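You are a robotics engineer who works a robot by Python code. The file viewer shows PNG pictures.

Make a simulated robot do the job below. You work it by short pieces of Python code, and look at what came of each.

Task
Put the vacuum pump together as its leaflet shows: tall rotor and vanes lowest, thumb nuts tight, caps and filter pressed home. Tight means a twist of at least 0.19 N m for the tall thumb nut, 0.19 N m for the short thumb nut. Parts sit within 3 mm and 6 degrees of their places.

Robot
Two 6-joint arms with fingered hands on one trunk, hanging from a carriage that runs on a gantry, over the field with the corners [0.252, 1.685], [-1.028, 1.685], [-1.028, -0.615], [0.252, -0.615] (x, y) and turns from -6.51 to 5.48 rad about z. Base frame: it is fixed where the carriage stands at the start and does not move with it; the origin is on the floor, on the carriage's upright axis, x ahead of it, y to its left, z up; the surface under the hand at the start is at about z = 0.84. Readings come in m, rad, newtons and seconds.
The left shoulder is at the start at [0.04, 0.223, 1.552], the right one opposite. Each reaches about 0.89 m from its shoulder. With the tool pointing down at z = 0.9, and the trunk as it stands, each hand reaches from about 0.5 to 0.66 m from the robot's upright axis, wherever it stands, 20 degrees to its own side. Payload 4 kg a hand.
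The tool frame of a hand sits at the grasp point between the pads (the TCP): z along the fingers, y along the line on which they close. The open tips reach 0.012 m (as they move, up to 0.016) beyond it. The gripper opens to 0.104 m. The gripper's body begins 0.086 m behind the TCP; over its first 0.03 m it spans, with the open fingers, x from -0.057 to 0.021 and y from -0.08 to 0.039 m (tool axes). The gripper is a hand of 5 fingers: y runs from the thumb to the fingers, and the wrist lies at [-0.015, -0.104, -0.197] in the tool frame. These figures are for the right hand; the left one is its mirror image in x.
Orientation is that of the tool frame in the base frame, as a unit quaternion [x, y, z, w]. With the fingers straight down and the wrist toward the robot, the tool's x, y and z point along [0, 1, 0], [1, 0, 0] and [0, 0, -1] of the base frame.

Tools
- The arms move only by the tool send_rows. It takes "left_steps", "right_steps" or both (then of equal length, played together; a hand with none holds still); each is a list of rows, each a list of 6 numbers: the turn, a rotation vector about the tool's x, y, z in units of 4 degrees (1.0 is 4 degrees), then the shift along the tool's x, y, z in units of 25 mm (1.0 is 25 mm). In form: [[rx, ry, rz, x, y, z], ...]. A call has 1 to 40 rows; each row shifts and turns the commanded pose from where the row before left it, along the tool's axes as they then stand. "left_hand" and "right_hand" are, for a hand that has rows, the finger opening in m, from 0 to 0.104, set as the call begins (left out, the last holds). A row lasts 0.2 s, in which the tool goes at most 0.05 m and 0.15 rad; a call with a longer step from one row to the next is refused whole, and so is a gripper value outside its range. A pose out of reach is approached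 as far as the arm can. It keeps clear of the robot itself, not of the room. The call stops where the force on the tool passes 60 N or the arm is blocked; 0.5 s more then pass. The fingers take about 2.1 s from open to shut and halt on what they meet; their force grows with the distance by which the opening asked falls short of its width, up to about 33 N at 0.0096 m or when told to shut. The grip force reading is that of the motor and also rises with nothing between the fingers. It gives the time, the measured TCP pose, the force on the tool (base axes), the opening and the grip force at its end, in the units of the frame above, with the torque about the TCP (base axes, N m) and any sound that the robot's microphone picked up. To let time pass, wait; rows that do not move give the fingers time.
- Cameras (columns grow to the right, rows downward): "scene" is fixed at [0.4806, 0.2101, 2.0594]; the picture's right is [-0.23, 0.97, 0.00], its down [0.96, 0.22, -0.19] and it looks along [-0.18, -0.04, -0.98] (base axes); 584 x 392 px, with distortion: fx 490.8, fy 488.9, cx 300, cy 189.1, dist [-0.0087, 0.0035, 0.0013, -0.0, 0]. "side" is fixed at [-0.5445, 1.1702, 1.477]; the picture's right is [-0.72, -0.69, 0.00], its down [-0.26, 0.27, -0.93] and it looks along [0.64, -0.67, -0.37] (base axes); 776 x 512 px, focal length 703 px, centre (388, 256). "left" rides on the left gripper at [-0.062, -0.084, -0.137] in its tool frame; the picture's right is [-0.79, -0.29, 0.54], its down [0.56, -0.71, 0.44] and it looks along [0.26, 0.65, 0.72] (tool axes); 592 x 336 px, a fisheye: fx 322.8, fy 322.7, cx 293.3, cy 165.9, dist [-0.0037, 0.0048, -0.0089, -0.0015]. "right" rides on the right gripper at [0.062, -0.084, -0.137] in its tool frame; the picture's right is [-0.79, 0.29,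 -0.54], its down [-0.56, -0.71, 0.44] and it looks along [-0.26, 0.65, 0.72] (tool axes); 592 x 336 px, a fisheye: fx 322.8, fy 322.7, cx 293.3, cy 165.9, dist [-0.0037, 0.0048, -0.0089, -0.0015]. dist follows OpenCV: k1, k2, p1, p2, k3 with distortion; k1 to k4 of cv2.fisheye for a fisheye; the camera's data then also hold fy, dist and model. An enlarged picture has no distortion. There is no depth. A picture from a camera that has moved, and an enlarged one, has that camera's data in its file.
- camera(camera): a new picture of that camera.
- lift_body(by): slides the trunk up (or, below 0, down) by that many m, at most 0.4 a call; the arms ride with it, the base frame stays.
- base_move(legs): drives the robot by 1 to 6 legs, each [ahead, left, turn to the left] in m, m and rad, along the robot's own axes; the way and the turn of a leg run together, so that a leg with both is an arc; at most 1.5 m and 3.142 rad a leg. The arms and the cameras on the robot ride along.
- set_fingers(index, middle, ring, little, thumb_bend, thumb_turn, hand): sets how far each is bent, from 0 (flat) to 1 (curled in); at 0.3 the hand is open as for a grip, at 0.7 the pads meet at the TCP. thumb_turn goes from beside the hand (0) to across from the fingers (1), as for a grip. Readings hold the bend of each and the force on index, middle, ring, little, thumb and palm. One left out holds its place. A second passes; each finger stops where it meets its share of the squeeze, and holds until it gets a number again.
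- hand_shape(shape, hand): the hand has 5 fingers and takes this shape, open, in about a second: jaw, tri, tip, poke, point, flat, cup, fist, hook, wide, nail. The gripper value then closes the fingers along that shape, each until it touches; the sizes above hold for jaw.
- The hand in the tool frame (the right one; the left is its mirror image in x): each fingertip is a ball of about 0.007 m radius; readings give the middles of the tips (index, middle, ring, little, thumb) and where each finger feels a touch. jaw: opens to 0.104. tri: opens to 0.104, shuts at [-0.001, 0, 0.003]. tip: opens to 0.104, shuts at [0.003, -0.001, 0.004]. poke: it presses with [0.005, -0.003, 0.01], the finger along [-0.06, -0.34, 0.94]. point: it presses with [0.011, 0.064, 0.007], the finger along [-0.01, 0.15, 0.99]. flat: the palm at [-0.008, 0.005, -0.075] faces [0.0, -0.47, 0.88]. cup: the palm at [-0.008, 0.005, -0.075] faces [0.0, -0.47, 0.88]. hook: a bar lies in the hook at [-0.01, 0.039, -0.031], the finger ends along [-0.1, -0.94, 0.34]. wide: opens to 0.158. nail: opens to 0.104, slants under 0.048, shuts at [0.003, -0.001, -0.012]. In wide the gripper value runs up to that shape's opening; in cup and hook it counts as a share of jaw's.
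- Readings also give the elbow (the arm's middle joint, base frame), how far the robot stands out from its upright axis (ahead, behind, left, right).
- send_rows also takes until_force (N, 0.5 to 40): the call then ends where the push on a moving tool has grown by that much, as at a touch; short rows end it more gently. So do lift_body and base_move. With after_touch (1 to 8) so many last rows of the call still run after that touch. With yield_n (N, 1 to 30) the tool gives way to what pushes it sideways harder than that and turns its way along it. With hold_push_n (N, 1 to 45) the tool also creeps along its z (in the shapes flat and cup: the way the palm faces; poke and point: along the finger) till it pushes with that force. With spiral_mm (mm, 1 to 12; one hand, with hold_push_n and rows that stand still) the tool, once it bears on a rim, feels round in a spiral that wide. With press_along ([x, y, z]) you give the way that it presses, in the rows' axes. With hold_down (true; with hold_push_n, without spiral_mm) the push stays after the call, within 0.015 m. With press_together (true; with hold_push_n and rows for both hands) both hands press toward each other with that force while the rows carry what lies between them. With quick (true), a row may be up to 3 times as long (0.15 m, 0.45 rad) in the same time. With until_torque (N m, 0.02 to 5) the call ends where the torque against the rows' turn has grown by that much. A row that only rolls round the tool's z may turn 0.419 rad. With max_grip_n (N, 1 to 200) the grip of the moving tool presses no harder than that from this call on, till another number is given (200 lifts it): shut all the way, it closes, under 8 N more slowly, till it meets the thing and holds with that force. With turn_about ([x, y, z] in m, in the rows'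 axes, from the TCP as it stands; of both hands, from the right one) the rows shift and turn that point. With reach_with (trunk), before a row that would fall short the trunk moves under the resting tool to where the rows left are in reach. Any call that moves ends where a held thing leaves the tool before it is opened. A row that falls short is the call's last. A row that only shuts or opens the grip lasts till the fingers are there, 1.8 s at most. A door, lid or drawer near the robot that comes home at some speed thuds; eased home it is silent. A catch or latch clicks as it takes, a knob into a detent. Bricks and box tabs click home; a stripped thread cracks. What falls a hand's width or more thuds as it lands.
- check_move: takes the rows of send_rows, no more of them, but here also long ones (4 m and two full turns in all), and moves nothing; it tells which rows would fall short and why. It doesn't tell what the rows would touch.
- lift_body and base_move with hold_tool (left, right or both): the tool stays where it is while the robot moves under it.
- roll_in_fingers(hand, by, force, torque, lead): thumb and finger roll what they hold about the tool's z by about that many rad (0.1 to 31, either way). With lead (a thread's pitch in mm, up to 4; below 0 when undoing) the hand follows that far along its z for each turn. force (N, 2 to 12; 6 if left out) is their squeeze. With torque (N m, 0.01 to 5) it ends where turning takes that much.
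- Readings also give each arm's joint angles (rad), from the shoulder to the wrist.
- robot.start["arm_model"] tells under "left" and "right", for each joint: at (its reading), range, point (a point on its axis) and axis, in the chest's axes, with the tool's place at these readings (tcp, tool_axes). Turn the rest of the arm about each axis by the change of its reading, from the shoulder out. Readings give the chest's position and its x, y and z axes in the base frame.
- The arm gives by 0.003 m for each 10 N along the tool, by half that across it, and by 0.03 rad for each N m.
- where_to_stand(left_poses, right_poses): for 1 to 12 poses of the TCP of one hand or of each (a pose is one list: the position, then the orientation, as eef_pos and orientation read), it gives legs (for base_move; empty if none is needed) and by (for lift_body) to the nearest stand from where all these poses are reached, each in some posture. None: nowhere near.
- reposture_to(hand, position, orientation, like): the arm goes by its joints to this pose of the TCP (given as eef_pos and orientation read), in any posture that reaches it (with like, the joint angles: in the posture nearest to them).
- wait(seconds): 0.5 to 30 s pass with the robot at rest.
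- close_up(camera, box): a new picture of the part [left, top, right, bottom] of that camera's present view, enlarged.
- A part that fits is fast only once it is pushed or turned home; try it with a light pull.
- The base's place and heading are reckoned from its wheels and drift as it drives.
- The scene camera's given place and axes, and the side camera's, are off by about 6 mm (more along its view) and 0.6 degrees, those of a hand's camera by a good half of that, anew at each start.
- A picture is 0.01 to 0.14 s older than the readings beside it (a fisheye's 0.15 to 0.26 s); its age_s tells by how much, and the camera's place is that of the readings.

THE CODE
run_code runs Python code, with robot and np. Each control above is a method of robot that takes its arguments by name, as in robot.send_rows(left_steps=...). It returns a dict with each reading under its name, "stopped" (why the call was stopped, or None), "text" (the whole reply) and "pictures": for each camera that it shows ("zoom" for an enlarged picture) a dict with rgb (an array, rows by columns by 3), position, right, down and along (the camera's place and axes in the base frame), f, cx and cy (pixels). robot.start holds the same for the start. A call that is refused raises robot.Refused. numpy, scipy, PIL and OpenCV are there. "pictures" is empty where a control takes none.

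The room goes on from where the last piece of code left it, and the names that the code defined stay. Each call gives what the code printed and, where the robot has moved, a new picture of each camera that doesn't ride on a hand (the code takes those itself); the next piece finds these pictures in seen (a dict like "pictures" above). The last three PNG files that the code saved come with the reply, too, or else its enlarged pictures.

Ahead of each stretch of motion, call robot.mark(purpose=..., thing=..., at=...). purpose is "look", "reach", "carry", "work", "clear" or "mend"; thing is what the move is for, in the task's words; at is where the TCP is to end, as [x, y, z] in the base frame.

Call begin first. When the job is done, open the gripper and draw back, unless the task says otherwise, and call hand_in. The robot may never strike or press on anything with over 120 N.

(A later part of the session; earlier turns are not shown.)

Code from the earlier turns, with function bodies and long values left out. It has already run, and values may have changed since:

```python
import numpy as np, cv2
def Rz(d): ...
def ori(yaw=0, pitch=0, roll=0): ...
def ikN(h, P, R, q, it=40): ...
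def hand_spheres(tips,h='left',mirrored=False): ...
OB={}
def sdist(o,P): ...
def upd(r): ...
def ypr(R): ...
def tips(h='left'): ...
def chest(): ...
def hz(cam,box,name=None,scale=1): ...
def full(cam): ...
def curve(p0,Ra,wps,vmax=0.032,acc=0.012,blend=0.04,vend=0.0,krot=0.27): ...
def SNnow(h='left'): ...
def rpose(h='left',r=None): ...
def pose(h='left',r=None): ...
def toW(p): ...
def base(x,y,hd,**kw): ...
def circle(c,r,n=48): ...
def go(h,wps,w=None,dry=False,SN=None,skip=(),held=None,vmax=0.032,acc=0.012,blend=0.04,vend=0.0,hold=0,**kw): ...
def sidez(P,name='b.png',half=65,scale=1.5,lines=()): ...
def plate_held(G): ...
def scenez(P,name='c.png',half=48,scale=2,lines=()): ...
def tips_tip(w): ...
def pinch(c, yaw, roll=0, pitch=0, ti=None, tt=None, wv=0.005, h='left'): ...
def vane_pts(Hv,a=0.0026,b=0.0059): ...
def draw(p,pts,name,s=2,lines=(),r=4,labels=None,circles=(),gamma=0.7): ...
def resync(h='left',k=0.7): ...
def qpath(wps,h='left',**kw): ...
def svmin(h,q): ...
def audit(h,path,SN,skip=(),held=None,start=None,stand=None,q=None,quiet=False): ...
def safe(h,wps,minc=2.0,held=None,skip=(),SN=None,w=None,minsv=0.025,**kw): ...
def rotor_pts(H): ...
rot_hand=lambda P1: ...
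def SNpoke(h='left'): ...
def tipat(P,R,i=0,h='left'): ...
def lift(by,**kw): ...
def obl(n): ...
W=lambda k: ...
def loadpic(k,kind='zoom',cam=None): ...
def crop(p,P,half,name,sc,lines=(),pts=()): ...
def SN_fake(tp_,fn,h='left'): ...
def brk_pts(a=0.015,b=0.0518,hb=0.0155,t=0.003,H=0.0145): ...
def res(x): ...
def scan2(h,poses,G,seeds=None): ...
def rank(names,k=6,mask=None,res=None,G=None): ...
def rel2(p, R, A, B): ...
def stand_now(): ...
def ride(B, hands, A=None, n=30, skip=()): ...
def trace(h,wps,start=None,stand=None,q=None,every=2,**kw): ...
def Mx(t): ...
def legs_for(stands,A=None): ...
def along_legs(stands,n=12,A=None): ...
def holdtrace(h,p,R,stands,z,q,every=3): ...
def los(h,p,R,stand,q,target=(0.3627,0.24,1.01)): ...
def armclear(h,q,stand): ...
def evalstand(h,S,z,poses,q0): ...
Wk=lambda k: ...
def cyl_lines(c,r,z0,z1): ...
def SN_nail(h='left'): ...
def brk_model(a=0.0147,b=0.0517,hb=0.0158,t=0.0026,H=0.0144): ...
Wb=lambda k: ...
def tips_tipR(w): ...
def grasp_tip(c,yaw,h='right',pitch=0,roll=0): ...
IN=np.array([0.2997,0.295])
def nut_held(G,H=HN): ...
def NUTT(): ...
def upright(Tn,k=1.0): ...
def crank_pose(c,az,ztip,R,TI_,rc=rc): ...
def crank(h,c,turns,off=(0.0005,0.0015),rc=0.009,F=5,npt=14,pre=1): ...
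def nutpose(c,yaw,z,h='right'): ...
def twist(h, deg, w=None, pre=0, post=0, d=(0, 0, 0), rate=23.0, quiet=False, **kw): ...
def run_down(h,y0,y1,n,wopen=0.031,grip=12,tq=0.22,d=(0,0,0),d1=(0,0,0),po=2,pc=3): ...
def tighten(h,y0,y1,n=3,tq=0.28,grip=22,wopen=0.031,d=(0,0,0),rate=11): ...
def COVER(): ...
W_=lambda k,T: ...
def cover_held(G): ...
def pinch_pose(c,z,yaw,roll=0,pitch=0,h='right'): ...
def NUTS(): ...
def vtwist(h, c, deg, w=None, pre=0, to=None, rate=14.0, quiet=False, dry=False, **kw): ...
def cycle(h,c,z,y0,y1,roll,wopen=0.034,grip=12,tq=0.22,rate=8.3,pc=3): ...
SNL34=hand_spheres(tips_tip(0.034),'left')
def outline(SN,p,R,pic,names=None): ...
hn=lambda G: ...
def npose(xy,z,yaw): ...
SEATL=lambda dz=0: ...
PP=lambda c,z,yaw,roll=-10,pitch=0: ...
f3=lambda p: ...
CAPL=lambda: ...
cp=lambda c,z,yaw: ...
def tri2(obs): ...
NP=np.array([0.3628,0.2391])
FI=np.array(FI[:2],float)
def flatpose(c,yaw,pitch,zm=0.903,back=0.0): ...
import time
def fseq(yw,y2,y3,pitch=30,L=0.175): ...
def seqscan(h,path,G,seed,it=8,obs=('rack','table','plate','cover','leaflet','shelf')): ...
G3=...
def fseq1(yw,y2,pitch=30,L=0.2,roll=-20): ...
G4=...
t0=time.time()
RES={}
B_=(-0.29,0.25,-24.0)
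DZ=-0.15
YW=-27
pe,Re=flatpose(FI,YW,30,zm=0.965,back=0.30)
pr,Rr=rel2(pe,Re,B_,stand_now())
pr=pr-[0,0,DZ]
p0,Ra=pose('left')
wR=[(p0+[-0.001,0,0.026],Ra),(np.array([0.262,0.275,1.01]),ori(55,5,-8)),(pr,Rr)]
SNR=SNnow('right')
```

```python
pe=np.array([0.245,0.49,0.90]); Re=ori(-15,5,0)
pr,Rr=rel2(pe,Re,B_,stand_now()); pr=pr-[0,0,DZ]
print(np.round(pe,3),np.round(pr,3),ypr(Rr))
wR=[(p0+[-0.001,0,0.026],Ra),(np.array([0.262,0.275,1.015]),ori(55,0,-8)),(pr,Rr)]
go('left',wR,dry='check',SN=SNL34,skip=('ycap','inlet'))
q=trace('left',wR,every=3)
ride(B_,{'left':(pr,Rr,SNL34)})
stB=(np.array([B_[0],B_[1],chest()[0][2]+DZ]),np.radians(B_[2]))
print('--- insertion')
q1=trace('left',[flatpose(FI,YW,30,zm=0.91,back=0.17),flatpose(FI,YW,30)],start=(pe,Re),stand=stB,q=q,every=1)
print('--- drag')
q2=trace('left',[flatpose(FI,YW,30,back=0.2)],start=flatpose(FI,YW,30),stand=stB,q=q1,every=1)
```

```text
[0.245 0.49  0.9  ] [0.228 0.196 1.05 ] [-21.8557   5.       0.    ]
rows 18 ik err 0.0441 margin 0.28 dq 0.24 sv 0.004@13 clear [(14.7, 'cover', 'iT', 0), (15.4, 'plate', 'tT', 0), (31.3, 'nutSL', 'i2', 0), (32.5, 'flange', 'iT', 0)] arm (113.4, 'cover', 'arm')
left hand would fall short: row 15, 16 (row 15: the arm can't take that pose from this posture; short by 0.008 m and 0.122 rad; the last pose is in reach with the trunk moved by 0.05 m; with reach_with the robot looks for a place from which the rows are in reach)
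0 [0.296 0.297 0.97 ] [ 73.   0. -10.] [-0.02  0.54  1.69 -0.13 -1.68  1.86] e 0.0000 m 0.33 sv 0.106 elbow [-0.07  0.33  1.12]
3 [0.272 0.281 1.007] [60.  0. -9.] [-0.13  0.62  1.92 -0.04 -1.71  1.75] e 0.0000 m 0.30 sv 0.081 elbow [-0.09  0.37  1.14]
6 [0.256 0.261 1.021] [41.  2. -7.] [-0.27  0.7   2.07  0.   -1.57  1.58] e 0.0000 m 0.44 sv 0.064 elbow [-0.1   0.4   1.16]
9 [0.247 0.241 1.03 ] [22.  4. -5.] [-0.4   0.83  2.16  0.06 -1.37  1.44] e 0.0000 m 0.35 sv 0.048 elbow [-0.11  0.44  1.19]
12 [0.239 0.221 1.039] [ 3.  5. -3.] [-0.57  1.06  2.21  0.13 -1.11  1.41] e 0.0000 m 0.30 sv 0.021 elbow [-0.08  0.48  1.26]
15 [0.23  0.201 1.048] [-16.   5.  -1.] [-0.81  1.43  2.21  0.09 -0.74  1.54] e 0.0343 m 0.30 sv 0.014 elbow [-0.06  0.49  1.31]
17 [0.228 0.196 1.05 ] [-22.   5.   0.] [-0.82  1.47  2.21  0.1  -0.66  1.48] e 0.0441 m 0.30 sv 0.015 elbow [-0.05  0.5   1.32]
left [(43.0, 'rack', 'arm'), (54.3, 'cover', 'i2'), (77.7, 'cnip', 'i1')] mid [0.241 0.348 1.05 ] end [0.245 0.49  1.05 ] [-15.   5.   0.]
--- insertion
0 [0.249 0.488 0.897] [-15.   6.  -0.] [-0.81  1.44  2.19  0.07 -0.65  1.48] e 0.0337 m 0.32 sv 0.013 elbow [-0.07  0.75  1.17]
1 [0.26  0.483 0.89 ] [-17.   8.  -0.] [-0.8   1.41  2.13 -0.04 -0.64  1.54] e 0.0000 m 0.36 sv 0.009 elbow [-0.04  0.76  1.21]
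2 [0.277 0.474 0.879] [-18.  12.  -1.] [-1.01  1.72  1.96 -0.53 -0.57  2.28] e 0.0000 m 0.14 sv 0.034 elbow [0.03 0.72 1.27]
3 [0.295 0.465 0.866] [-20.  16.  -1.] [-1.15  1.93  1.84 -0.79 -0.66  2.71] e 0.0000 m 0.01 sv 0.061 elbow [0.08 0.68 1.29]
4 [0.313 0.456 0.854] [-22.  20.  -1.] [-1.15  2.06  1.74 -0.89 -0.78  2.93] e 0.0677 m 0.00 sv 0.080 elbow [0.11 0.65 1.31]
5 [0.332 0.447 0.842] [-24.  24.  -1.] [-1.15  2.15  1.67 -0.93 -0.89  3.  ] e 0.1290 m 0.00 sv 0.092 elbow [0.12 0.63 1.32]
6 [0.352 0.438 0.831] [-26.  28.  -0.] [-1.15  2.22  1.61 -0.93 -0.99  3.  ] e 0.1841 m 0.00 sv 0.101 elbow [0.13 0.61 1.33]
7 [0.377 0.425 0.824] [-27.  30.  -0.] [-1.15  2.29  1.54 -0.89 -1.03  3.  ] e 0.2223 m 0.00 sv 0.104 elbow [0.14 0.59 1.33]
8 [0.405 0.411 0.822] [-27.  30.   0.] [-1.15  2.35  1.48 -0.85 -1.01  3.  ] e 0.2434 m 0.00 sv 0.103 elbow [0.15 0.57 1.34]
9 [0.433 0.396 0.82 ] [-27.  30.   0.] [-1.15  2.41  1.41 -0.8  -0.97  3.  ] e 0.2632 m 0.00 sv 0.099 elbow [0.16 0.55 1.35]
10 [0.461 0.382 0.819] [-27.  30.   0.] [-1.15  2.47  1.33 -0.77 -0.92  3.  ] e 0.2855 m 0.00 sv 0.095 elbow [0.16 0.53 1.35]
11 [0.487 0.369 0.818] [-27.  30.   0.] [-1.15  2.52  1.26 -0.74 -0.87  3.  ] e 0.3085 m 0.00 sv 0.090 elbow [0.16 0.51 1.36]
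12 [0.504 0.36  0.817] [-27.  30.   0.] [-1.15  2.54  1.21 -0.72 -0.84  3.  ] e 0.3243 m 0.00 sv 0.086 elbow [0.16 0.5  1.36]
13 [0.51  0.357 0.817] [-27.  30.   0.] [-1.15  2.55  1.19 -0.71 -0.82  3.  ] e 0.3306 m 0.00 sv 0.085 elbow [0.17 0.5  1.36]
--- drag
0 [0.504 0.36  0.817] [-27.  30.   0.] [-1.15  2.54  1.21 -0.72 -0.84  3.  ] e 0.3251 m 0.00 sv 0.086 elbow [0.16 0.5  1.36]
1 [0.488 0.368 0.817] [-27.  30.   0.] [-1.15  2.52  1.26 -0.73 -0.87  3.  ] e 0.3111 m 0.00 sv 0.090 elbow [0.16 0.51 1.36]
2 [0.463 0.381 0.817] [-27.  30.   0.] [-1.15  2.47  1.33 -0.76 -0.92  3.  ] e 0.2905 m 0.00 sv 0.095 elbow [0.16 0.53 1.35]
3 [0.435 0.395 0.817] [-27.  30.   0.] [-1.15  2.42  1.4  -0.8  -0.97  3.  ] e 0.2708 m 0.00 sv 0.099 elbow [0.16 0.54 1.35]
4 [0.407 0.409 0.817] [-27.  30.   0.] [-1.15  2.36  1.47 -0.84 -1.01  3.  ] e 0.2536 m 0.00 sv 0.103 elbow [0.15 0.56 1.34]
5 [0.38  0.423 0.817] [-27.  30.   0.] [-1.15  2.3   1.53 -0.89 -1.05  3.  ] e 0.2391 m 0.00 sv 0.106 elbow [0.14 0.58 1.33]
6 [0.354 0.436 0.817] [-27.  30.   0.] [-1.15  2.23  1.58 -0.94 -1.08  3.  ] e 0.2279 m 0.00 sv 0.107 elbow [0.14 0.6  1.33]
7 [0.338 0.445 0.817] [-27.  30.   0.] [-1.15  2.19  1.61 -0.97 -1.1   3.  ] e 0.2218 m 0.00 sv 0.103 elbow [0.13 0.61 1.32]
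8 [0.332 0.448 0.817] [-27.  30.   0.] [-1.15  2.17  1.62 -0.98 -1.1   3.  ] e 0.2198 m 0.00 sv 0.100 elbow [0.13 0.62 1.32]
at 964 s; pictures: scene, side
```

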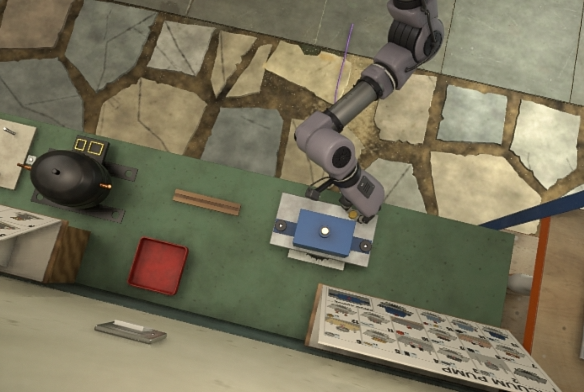

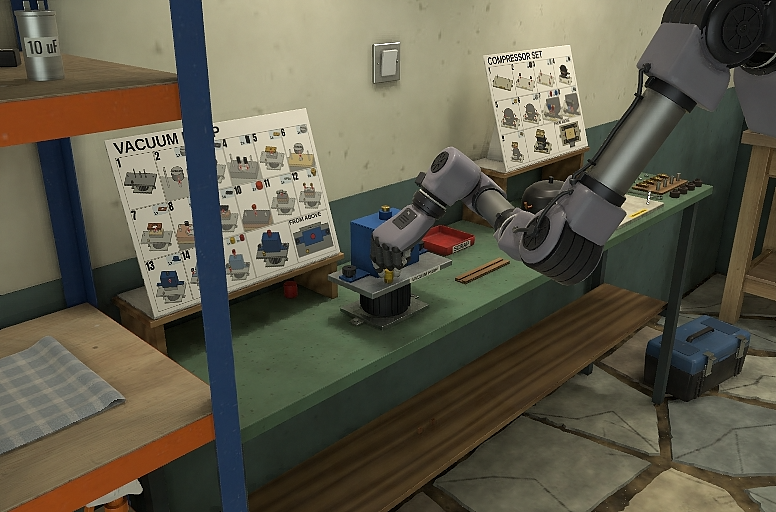

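```python
TIPF=np.array([-0.001,0.104,-0.021])   # guess of the flat index/middle tips, left tool frame
def tp(P,yaw,pitch,roll=0,T=None):
    R=ori(yaw,pitch,roll); return np.array(P,float)-R@(TIPF if T is None else T),R
pr,Rr=np.array([0.275,0.275,1.035]),ori(58,0,-5)
wR=[(p0+[-0.001,0,0.026],Ra),(pr,Rr)]
go('left',wR,dry=True,SN=SNL34,skip=('ycap','inlet'))
q=trace('left',wR,every=9)
ride(B_,{'left':(pr,Rr,SNL34)})
pe,Re=rel2(pr,Rr,stand_now(),B_); pe=pe+[0,0,DZ]; print(pe,ypr(Re),'tips',pe+Re@TIPF)
dv=Rz(YW)@[1,0,0]; FI3=np.r_[FI,0]
wI=[tp((0.41,0.56,0.90),30,8),tp((0.435,0.46,0.89),-5,18),tp(FI3-0.10*dv+[0,0,0.884],YW,30),tp(FI3+0.02*dv+[0,0,0.882],YW,30)]
q1=trace('left',wI,start=(pe,Re),stand=stB,q=q,every=1)
print('--- drag')
q2=trace('left',[tp(FI3-0.18*dv+[0,0,0.882],YW,30)],start=wI[-1],stand=stB,q=q1,every=2)
```

```text
rows 7 ik err 0.0000 margin 0.19 dq 0.07 sv 0.074@6 clear [(13.8, 'cover', 'i1', 4), (14.7, 'plate', 'tT', 0), (31.0, 'nutSL', 'i2', 0), (32.0, 'flange', 'iT', 0)] arm (111.5, 'cover', 'arm')
0 [0.297 0.297 0.968] [ 73.   0. -10.] [-0.02  0.54  1.68 -0.13 -1.68  1.86] e 0.0000 m 0.33 sv 0.107 elbow [-0.07  0.33  1.12]
6 [0.275 0.275 1.035] [58. -0. -5.] [-0.06  0.63  1.95 -0.02 -1.82  1.64] e 0.0000 m 0.19 sv 0.074 elbow [-0.07  0.36  1.14]
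left [(17.9, 'cover', 'i2'), (60.8, 'ycap', 'iT'), (86.8, 'plate', 'tT')] mid [0.283 0.43  1.035] end [0.282 0.574 1.035] [64.9 -0.  -5. ]
[0.2824 0.5744 0.885 ] [64.8557 -0.     -5.    ] tips [0.3258 0.6689 0.906 ]
0 [0.284 0.572 0.884] [63.  0. -5.] [-0.06  0.62  1.95 -0.03 -1.81  1.61] e 0.0000 m 0.20 sv 0.076 elbow [-0.07  0.62  0.99]
1 [0.288 0.565 0.882] [60.  1. -5.] [-0.05  0.59  1.94 -0.07 -1.77  1.54] e 0.0000 m 0.24 sv 0.081 elbow [-0.07  0.61  0.98]
2 [0.295 0.555 0.879] [54.  3. -4.] [-0.04  0.55  1.93 -0.13 -1.71  1.44] e 0.0000 m 0.30 sv 0.087 elbow [-0.07  0.6   0.98]
3 [0.302 0.544 0.875] [48.  4. -3.] [-0.04  0.52  1.92 -0.17 -1.64  1.33] e 0.0000 m 0.37 sv 0.094 elbow [-0.08  0.59  0.97]
4 [0.309 0.533 0.872] [42.  6. -2.] [-0.03  0.49  1.9  -0.2  -1.57  1.23] e 0.0000 m 0.44 sv 0.100 elbow [-0.08  0.58  0.96]
5 [0.315 0.522 0.868] [36.  7. -1.] [-0.03  0.46  1.89 -0.22 -1.49  1.14] e 0.0000 m 0.51 sv 0.105 elbow [-0.08  0.57  0.96]
6 [0.321 0.512 0.865] [30.  8. -1.] [-0.04  0.44  1.88 -0.22 -1.41  1.06] e 0.0000 m 0.59 sv 0.109 elbow [-0.09  0.56  0.96]
7 [0.326 0.504 0.86 ] [24. 10. -1.] [-0.06  0.44  1.88 -0.21 -1.32  0.99] e 0.0000 m 0.61 sv 0.112 elbow [-0.09  0.57  0.96]
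8 [0.33  0.496 0.856] [18. 11. -1.] [-0.09  0.45  1.88 -0.19 -1.21  0.94] e 0.0000 m 0.62 sv 0.114 elbow [-0.1   0.57  0.96]
9 [0.333 0.489 0.851] [12. 13. -1.] [-0.12  0.47  1.88 -0.16 -1.1   0.88] e 0.0000 m 0.63 sv 0.117 elbow [-0.11  0.58  0.96]
10 [0.337 0.482 0.846] [ 6. 15. -1.] [-0.14  0.48  1.87 -0.12 -0.99  0.82] e 0.0000 m 0.65 sv 0.119 elbow [-0.11  0.59  0.96]
11 [0.341 0.474 0.841] [-0. 17. -0.] [-0.16  0.5   1.85 -0.08 -0.88  0.74] e 0.0000 m 0.66 sv 0.120 elbow [-0.11  0.6   0.97]
12 [0.348 0.465 0.836] [-6. 19. -0.] [-0.16  0.5   1.82 -0.02 -0.76  0.65] e 0.0000 m 0.67 sv 0.114 elbow [-0.11  0.6   0.97]
13 [0.358 0.454 0.831] [-11.  21.  -1.] [-0.14  0.5   1.77  0.05 -0.65  0.54] e 0.0000 m 0.67 sv 0.106 elbow [-0.11  0.59  0.97]
14 [0.37  0.442 0.826] [-16.  24.  -1.] [-0.12  0.49  1.72  0.15 -0.55  0.4 ] e 0.0000 m 0.66 sv 0.095 elbow [-0.1   0.59  0.96]
15 [0.381 0.43  0.82 ] [-21.  27.  -1.] [-0.08  0.48  1.67  0.29 -0.47  0.22] e 0.0000 m 0.65 sv 0.082 elbow [-0.09  0.58  0.96]
16 [0.398 0.416 0.816] [-25.  29.  -0.] [-0.02  0.47  1.6   0.48 -0.43 -0.01] e 0.0000 m 0.64 sv 0.071 elbow [-0.08  0.57  0.96]
17 [0.424 0.401 0.813] [-27.  30.  -0.] [ 0.08  0.44  1.51  0.61 -0.43 -0.18] e 0.0000 m 0.61 sv 0.066 elbow [-0.05  0.55  0.96]
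18 [0.452 0.387 0.813] [-27.  30.  -0.] [ 0.19  0.41  1.4   0.65 -0.45 -0.28] e 0.0000 m 0.58 sv 0.065 elbow [-0.03  0.53  0.96]
19 [0.478 0.373 0.812] [-27.  30.  -0.] [ 0.3   0.37  1.28  0.69 -0.45 -0.36] e 0.0000 m 0.54 sv 0.062 elbow [0.   0.5  0.97]
20 [0.495 0.364 0.812] [-27.  30.  -0.] [ 0.37  0.35  1.19  0.72 -0.45 -0.43] e 0.0000 m 0.52 sv 0.059 elbow [0.02 0.49 0.98]
21 [0.502 0.361 0.812] [-27.  30.  -0.] [ 0.4   0.35  1.15  0.73 -0.45 -0.45] e 0.0000 m 0.52 sv 0.057 elbow [0.03 0.48 0.98]
--- drag
0 [0.496 0.364 0.812] [-27.  30.   0.] [ 0.37  0.35  1.19  0.72 -0.45 -0.43] e 0.0000 m 0.52 sv 0.059 elbow [0.02 0.49 0.98]
2 [0.455 0.385 0.812] [-27.  30.   0.] [ 0.2   0.4   1.39  0.66 -0.45 -0.29] e 0.0000 m 0.57 sv 0.064 elbow [-0.02  0.52  0.97]
4 [0.399 0.413 0.812] [-27.  30.   0.] [-0.01  0.48  1.59  0.58 -0.4  -0.11] e 0.0000 m 0.65 sv 0.065 elbow [-0.07  0.57  0.96]
6 [0.346 0.441 0.812] [-27.  30.   0.] [-0.22  0.56  1.73  0.45 -0.31  0.1 ] e 0.0000 m 0.73 sv 0.059 elbow [-0.12  0.62  0.98]
8 [0.324 0.452 0.812] [-27.  30.   0.] [-0.31  0.59  1.77  0.36 -0.26  0.23] e 0.0000 m 0.75 sv 0.053 elbow [-0.14  0.64  0.99]
at 964 s; pictures: none, as the robot has not moved
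```

```python
pr,Rr=np.array([0.266,0.272,1.035]),ori(56,0,-5)
wR=[(p0+[-0.001,0,0.026],Ra),(np.array([0.28,0.287,1.012]),ori(68,0,-9)),(pr,Rr)]
go('left',wR,dry=True,SN=SNL34,skip=('ycap','inlet'))
o=ride(B_,{'left':(pr,Rr,SNL34)}); assert o['left'][0][0]>20
robot.mark(purpose='clear',thing='yellow cap',at=f3(pr))
r=go('left',wR,w=0.034,pre=3)
assert not r['stopped']
ps=sidez(np.r_[IN,0.96],'b.png',half=22,lines=[circle(np.r_[IN,0.948],0.009),circle(np.r_[IN,0.9635],0.009)])
```

```text
rows 7 ik err 0.0000 margin 0.19 dq 0.09 sv 0.070@6 clear [(14.7, 'cover', 'iT', 0), (14.9, 'plate', 'tT', 0), (31.1, 'nutSL', 'i2', 0), (32.2, 'flange', 'iT', 0)] arm (112.1, 'cover', 'arm')
left [(25.6, 'cover', 'i2'), (60.9, 'ycap', 'iT'), (88.4, 'plate', 'tT')] mid [0.274 0.426 1.035] end [0.274 0.57  1.035] [62.9 -0.  -5. ]
t 967.6 stop  | p [0.2651 0.272  1.0327] ypr [55.53  0.08 -4.9 ] F [-0.1, -0.4, -0.3] M [0.0, -0.03, 0.02] w 0.0323 ff [0.1, 0.0, 0.0, 0.0, 0.0, 0.1]
  cur [0.266 0.272 1.035] reading-cur mm [-0.9  0.  -2.3] deg [ 0.12  0.04 -0.47]
at 968 s; pictures: scene, side, b.png
```

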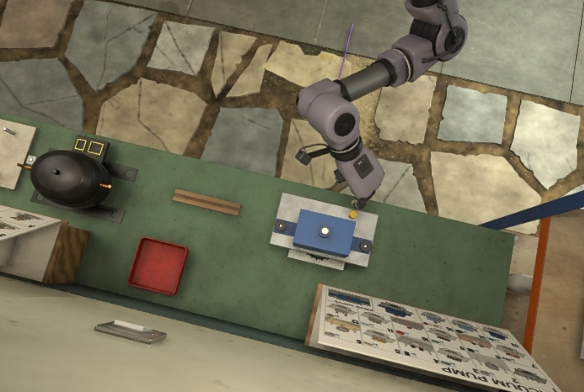

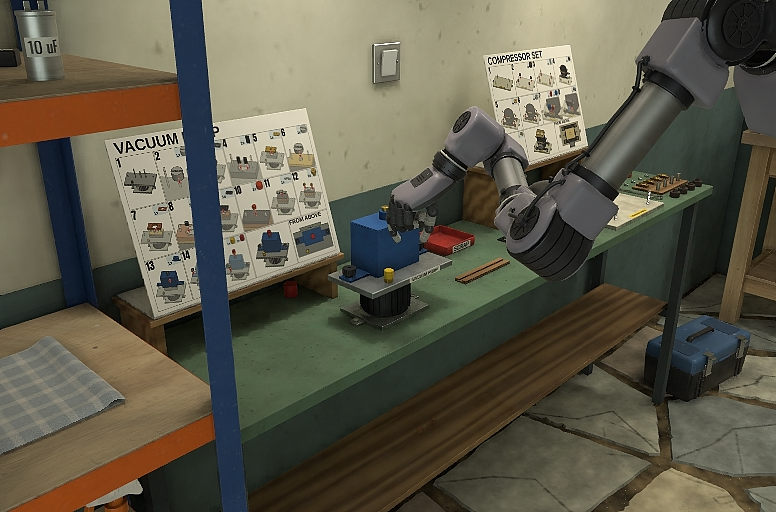

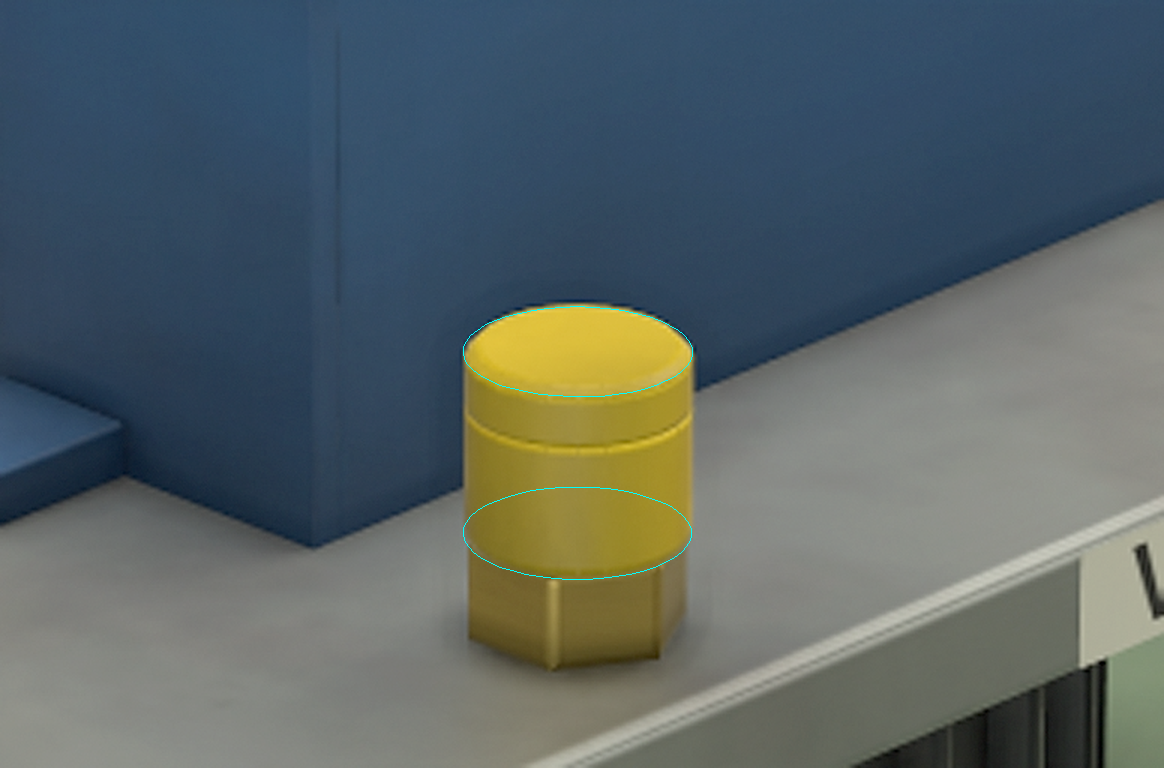

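```python
robot.mark(purpose='reach',thing='filter',at=f3(tp(FI3+0.02*dv+[0,0,0.882],YW,30)[0]))
r=base(*B_)
assert not r['stopped'], r['stopped']
r=upd(robot.hand_shape(shape='flat',hand='left'))
print(r['left_bend'],np.round(tips('left'),4),r['left_width'])
ph=full('left') if False else None
p,R=rpose('left')
ps=sidez(p+R@[0,0.02,-0.08],'b.png',half=110)
pc_=scenez(p+R@[0,0.02,-0.08],'c.png',half=80)
pa=hz('left',[0,0,592,336],'a.png',1.5)
```

```text
t 969.6 stop  | p [0.2739 0.5691 1.0329] ypr [62.55  0.14 -4.92] F [-0.9, 0.0, 0.6] M [0.0, 0.0, 0.05] w 0.0323 ff [0.0, 0.1, 0.0, 0.1, 0.0, 0.1]
  chest (array([-0.2883,  0.2491,  1.4195]), np.float64(-0.419493506166289))
[0.06, 0.02, 0.04, 0.16, 0.33, 0.08] [[-0.0153  0.0903 -0.0191]
 [ 0.0104  0.1042 -0.0164]
 [ 0.0348  0.0931 -0.0186]
 [ 0.056   0.0653 -0.0265]
 [-0.0467  0.0519 -0.0438]] 0.096
at 970 s; pictures: scene, side, b.png, c.png, a.png
```

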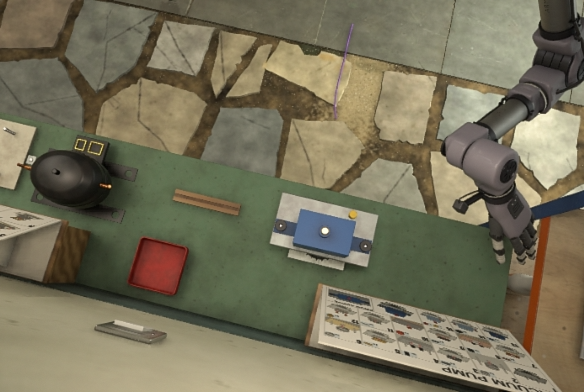

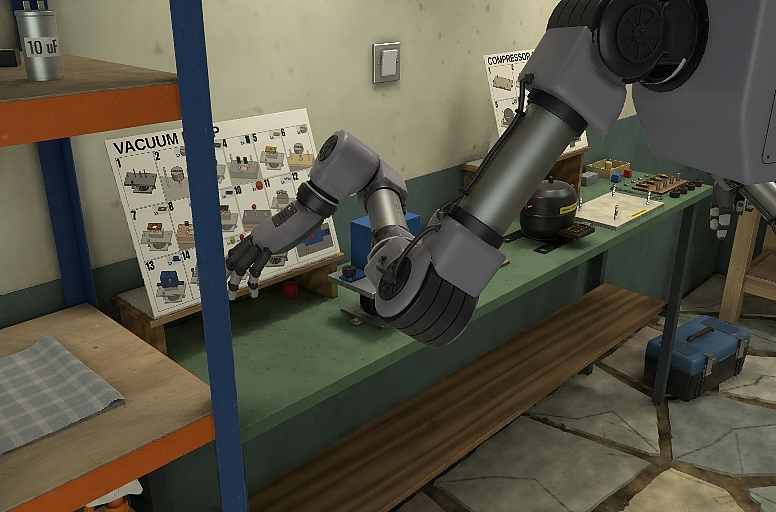

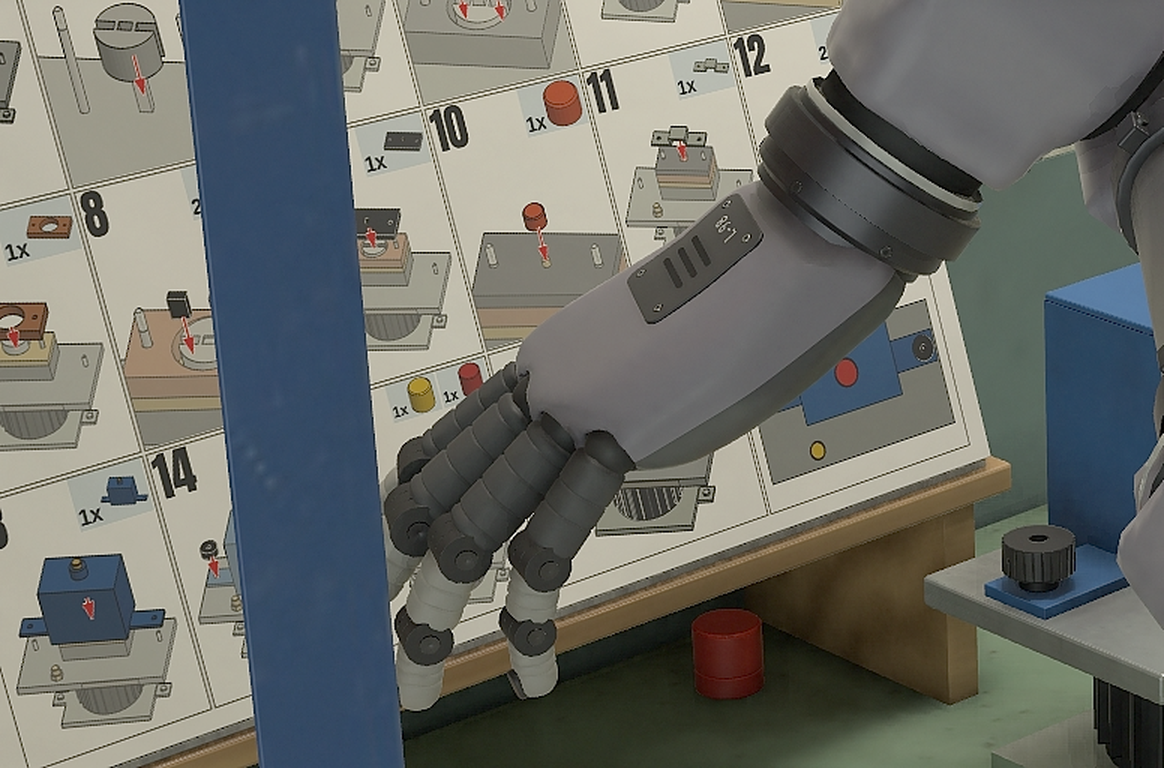

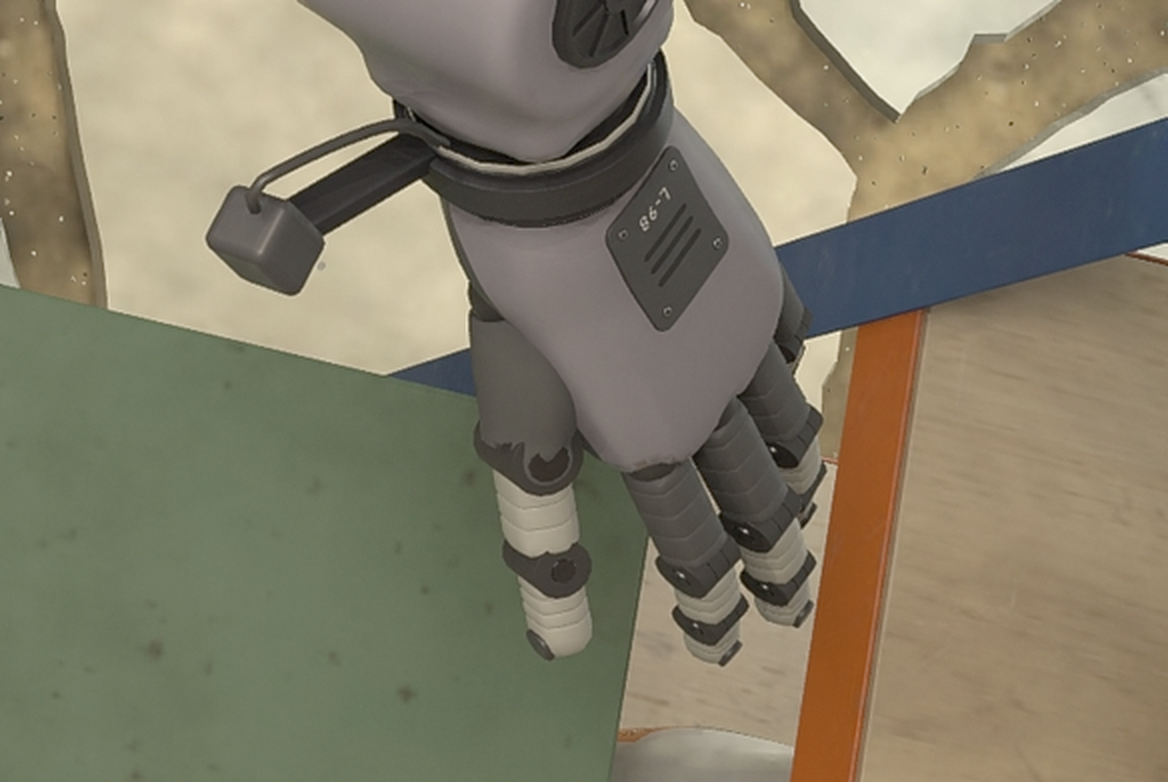

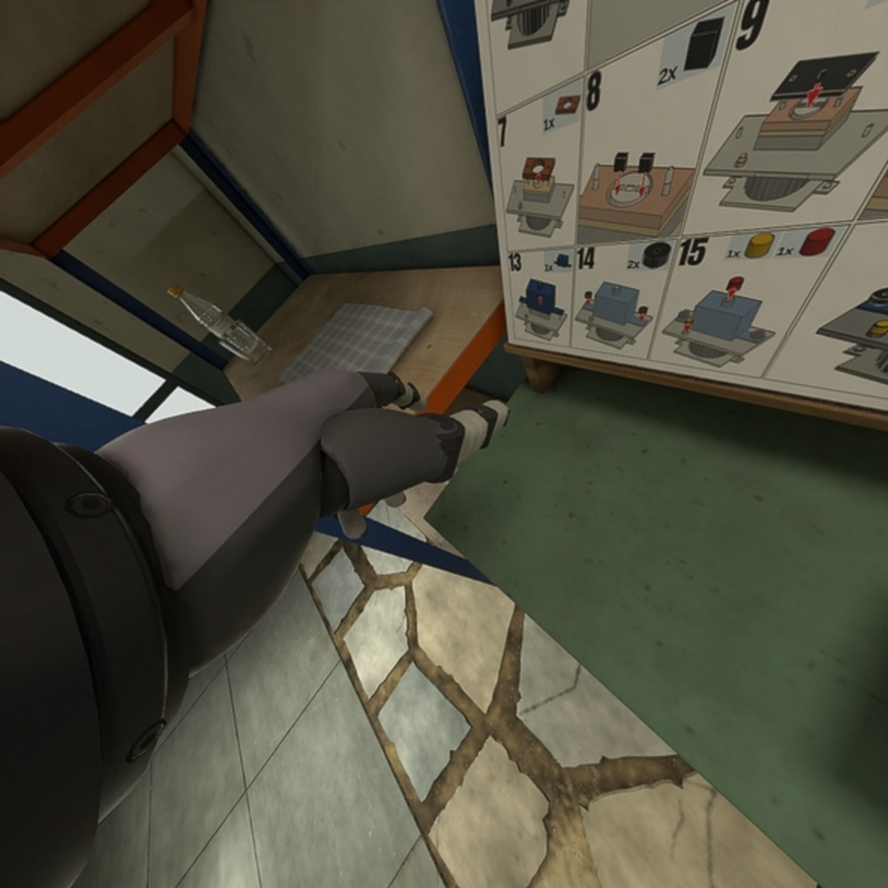

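```python
p,R=pose('left'); TF=tips('left').copy()
tool=lambda X:R.T@(X-p)
AX=np.array([0,0.8824,0.4706]); NX=np.array([0,-0.4706,0.8824]); O_=np.array([0,0.005,-0.075])
pal=lambda t:np.round([1000*t[0],1000*(t-O_)@AX,1000*(t-O_)@NX],1)
for n,(a,b) in {'iPIP':((420,457),(696,571)),'mPIP':((409,520),(760,520)),'rPIP':((460,548),(790,440)),'rDIP':((424,636),(805,490)),'iMCP':((505,378),(650,470)),'mMCP':((505,405),(715,415))}.items():
    X,e=tri2([(ps,*a,1.5),(pc_,*b,2)]); print(n,np.round(tool(X),4),pal(tool(X)),e)
W=[p+R@t for t in TF]
SNf=hand_spheres(TF,'left')
draw(ps,W,'b.png',1.5,lines=outline(SNf,p,R,ps,names=['palm','ring','wr']))
draw(pc_,W,'c.png',2,lines=outline(SNf,p,R,pc_,names=['i','m','t','cam']))
for t in TF: print(pal(t))
```

```text
iPIP [-0.019   0.0655 -0.0535] [-19.   63.5  -9.5] [array([-1. , -0.2]), array([-0.8, -0.8])]
mPIP [ 0.0074  0.0727 -0.0474] [ 7.4 72.7 -7.5] [array([-2.2, -0.3]), array([-1.7, -1.7])]
rPIP [ 0.0309  0.0637 -0.0496] [30.9 63.8 -5.2] [array([-10. ,  -1.4]), array([-7.6, -7.4])]
rDIP [ 0.0338  0.0788 -0.0261] [33.8 88.1  8.4] [array([-22. ,  -3.3]), array([-16.6, -16.1])]
iMCP [-0.0154  0.0371 -0.0763] [-15.4  27.7 -16.2] [array([10.8,  1.5]), array([8.6, 8.7])]
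mMCP [ 0.0076  0.0408 -0.079 ] [  7.6  29.8 -20.4] [array([9.4, 1.3]), array([7.4, 7.3])]
[-15.3 101.6   9.2]
[ 10.4 115.1   5. ]
[ 34.8 104.3   8.3]
[56.  76.  14.4]
[-46.7  56.1   5.5]
at 970 s; pictures: b.png, c.png
```

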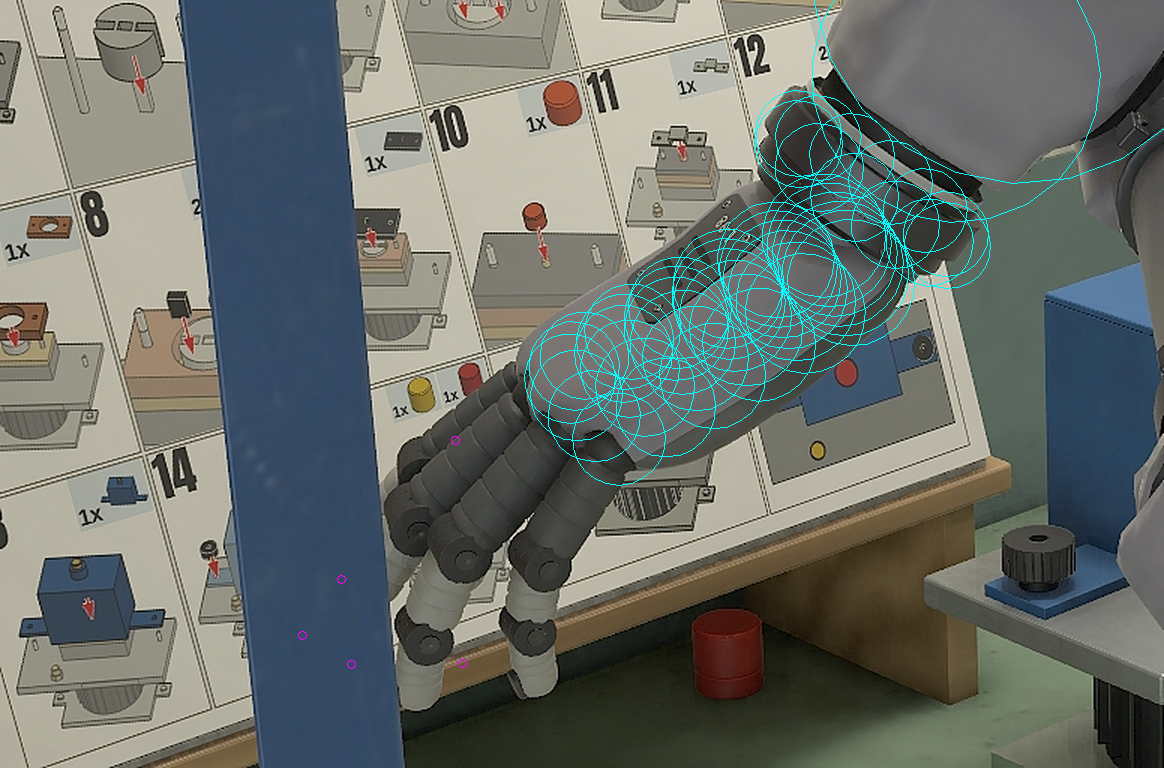

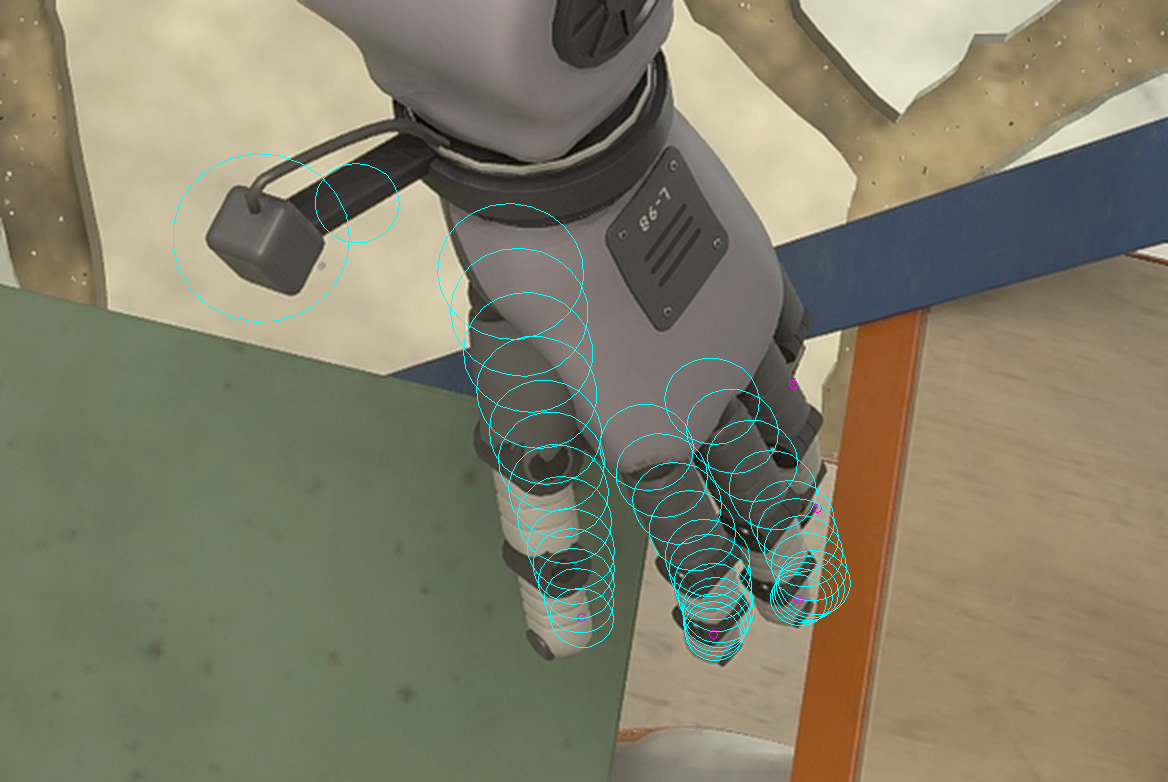

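```python
r=lift(DZ)
assert not r['stopped'], r['stopped']
print(r['left_bend'],np.round(tips('left'),4),r['left_width'])
p,R=pose('left'); TF=tips('left').copy(); W=[p+R@t for t in TF]
ps=sidez(p+R@[0,0.03,-0.07],None,half=90); draw(ps,W,'b.png',1.5)
pc_=scenez(p+R@[0,0.03,-0.07],None,half=70); draw(pc_,W,'c.png',2)
pa=hz('left',[150,0,450,300],None); draw(pa,W,'a.png',1.5)
```

```text
t 972.9 stop  | p [0.2733 0.5708 0.8826] ypr [62.54  0.06 -5.06] F [-0.2, 0.4, -0.6] M [-0.01, 0.0, -0.04] w 0.096 ff [0.0, 0.1, 0.0, 0.0, 0.0, 0.0]
  chest (array([-0.2883,  0.249 ,  1.2694]), np.float64(-0.419493506166289)) reading-cur [0. 0. 0.]
[0.0, 0.0, 0.0, 0.02, 0.32, 0.0] [[-0.0149  0.096  -0.024 ]
 [ 0.0104  0.1071 -0.0193]
 [ 0.035   0.0967 -0.0253]
 [ 0.0593  0.0735 -0.0331]
 [-0.0403  0.058  -0.0468]] 0.096
at 973 s; pictures: scene, side, b.png, c.png, a.png
```

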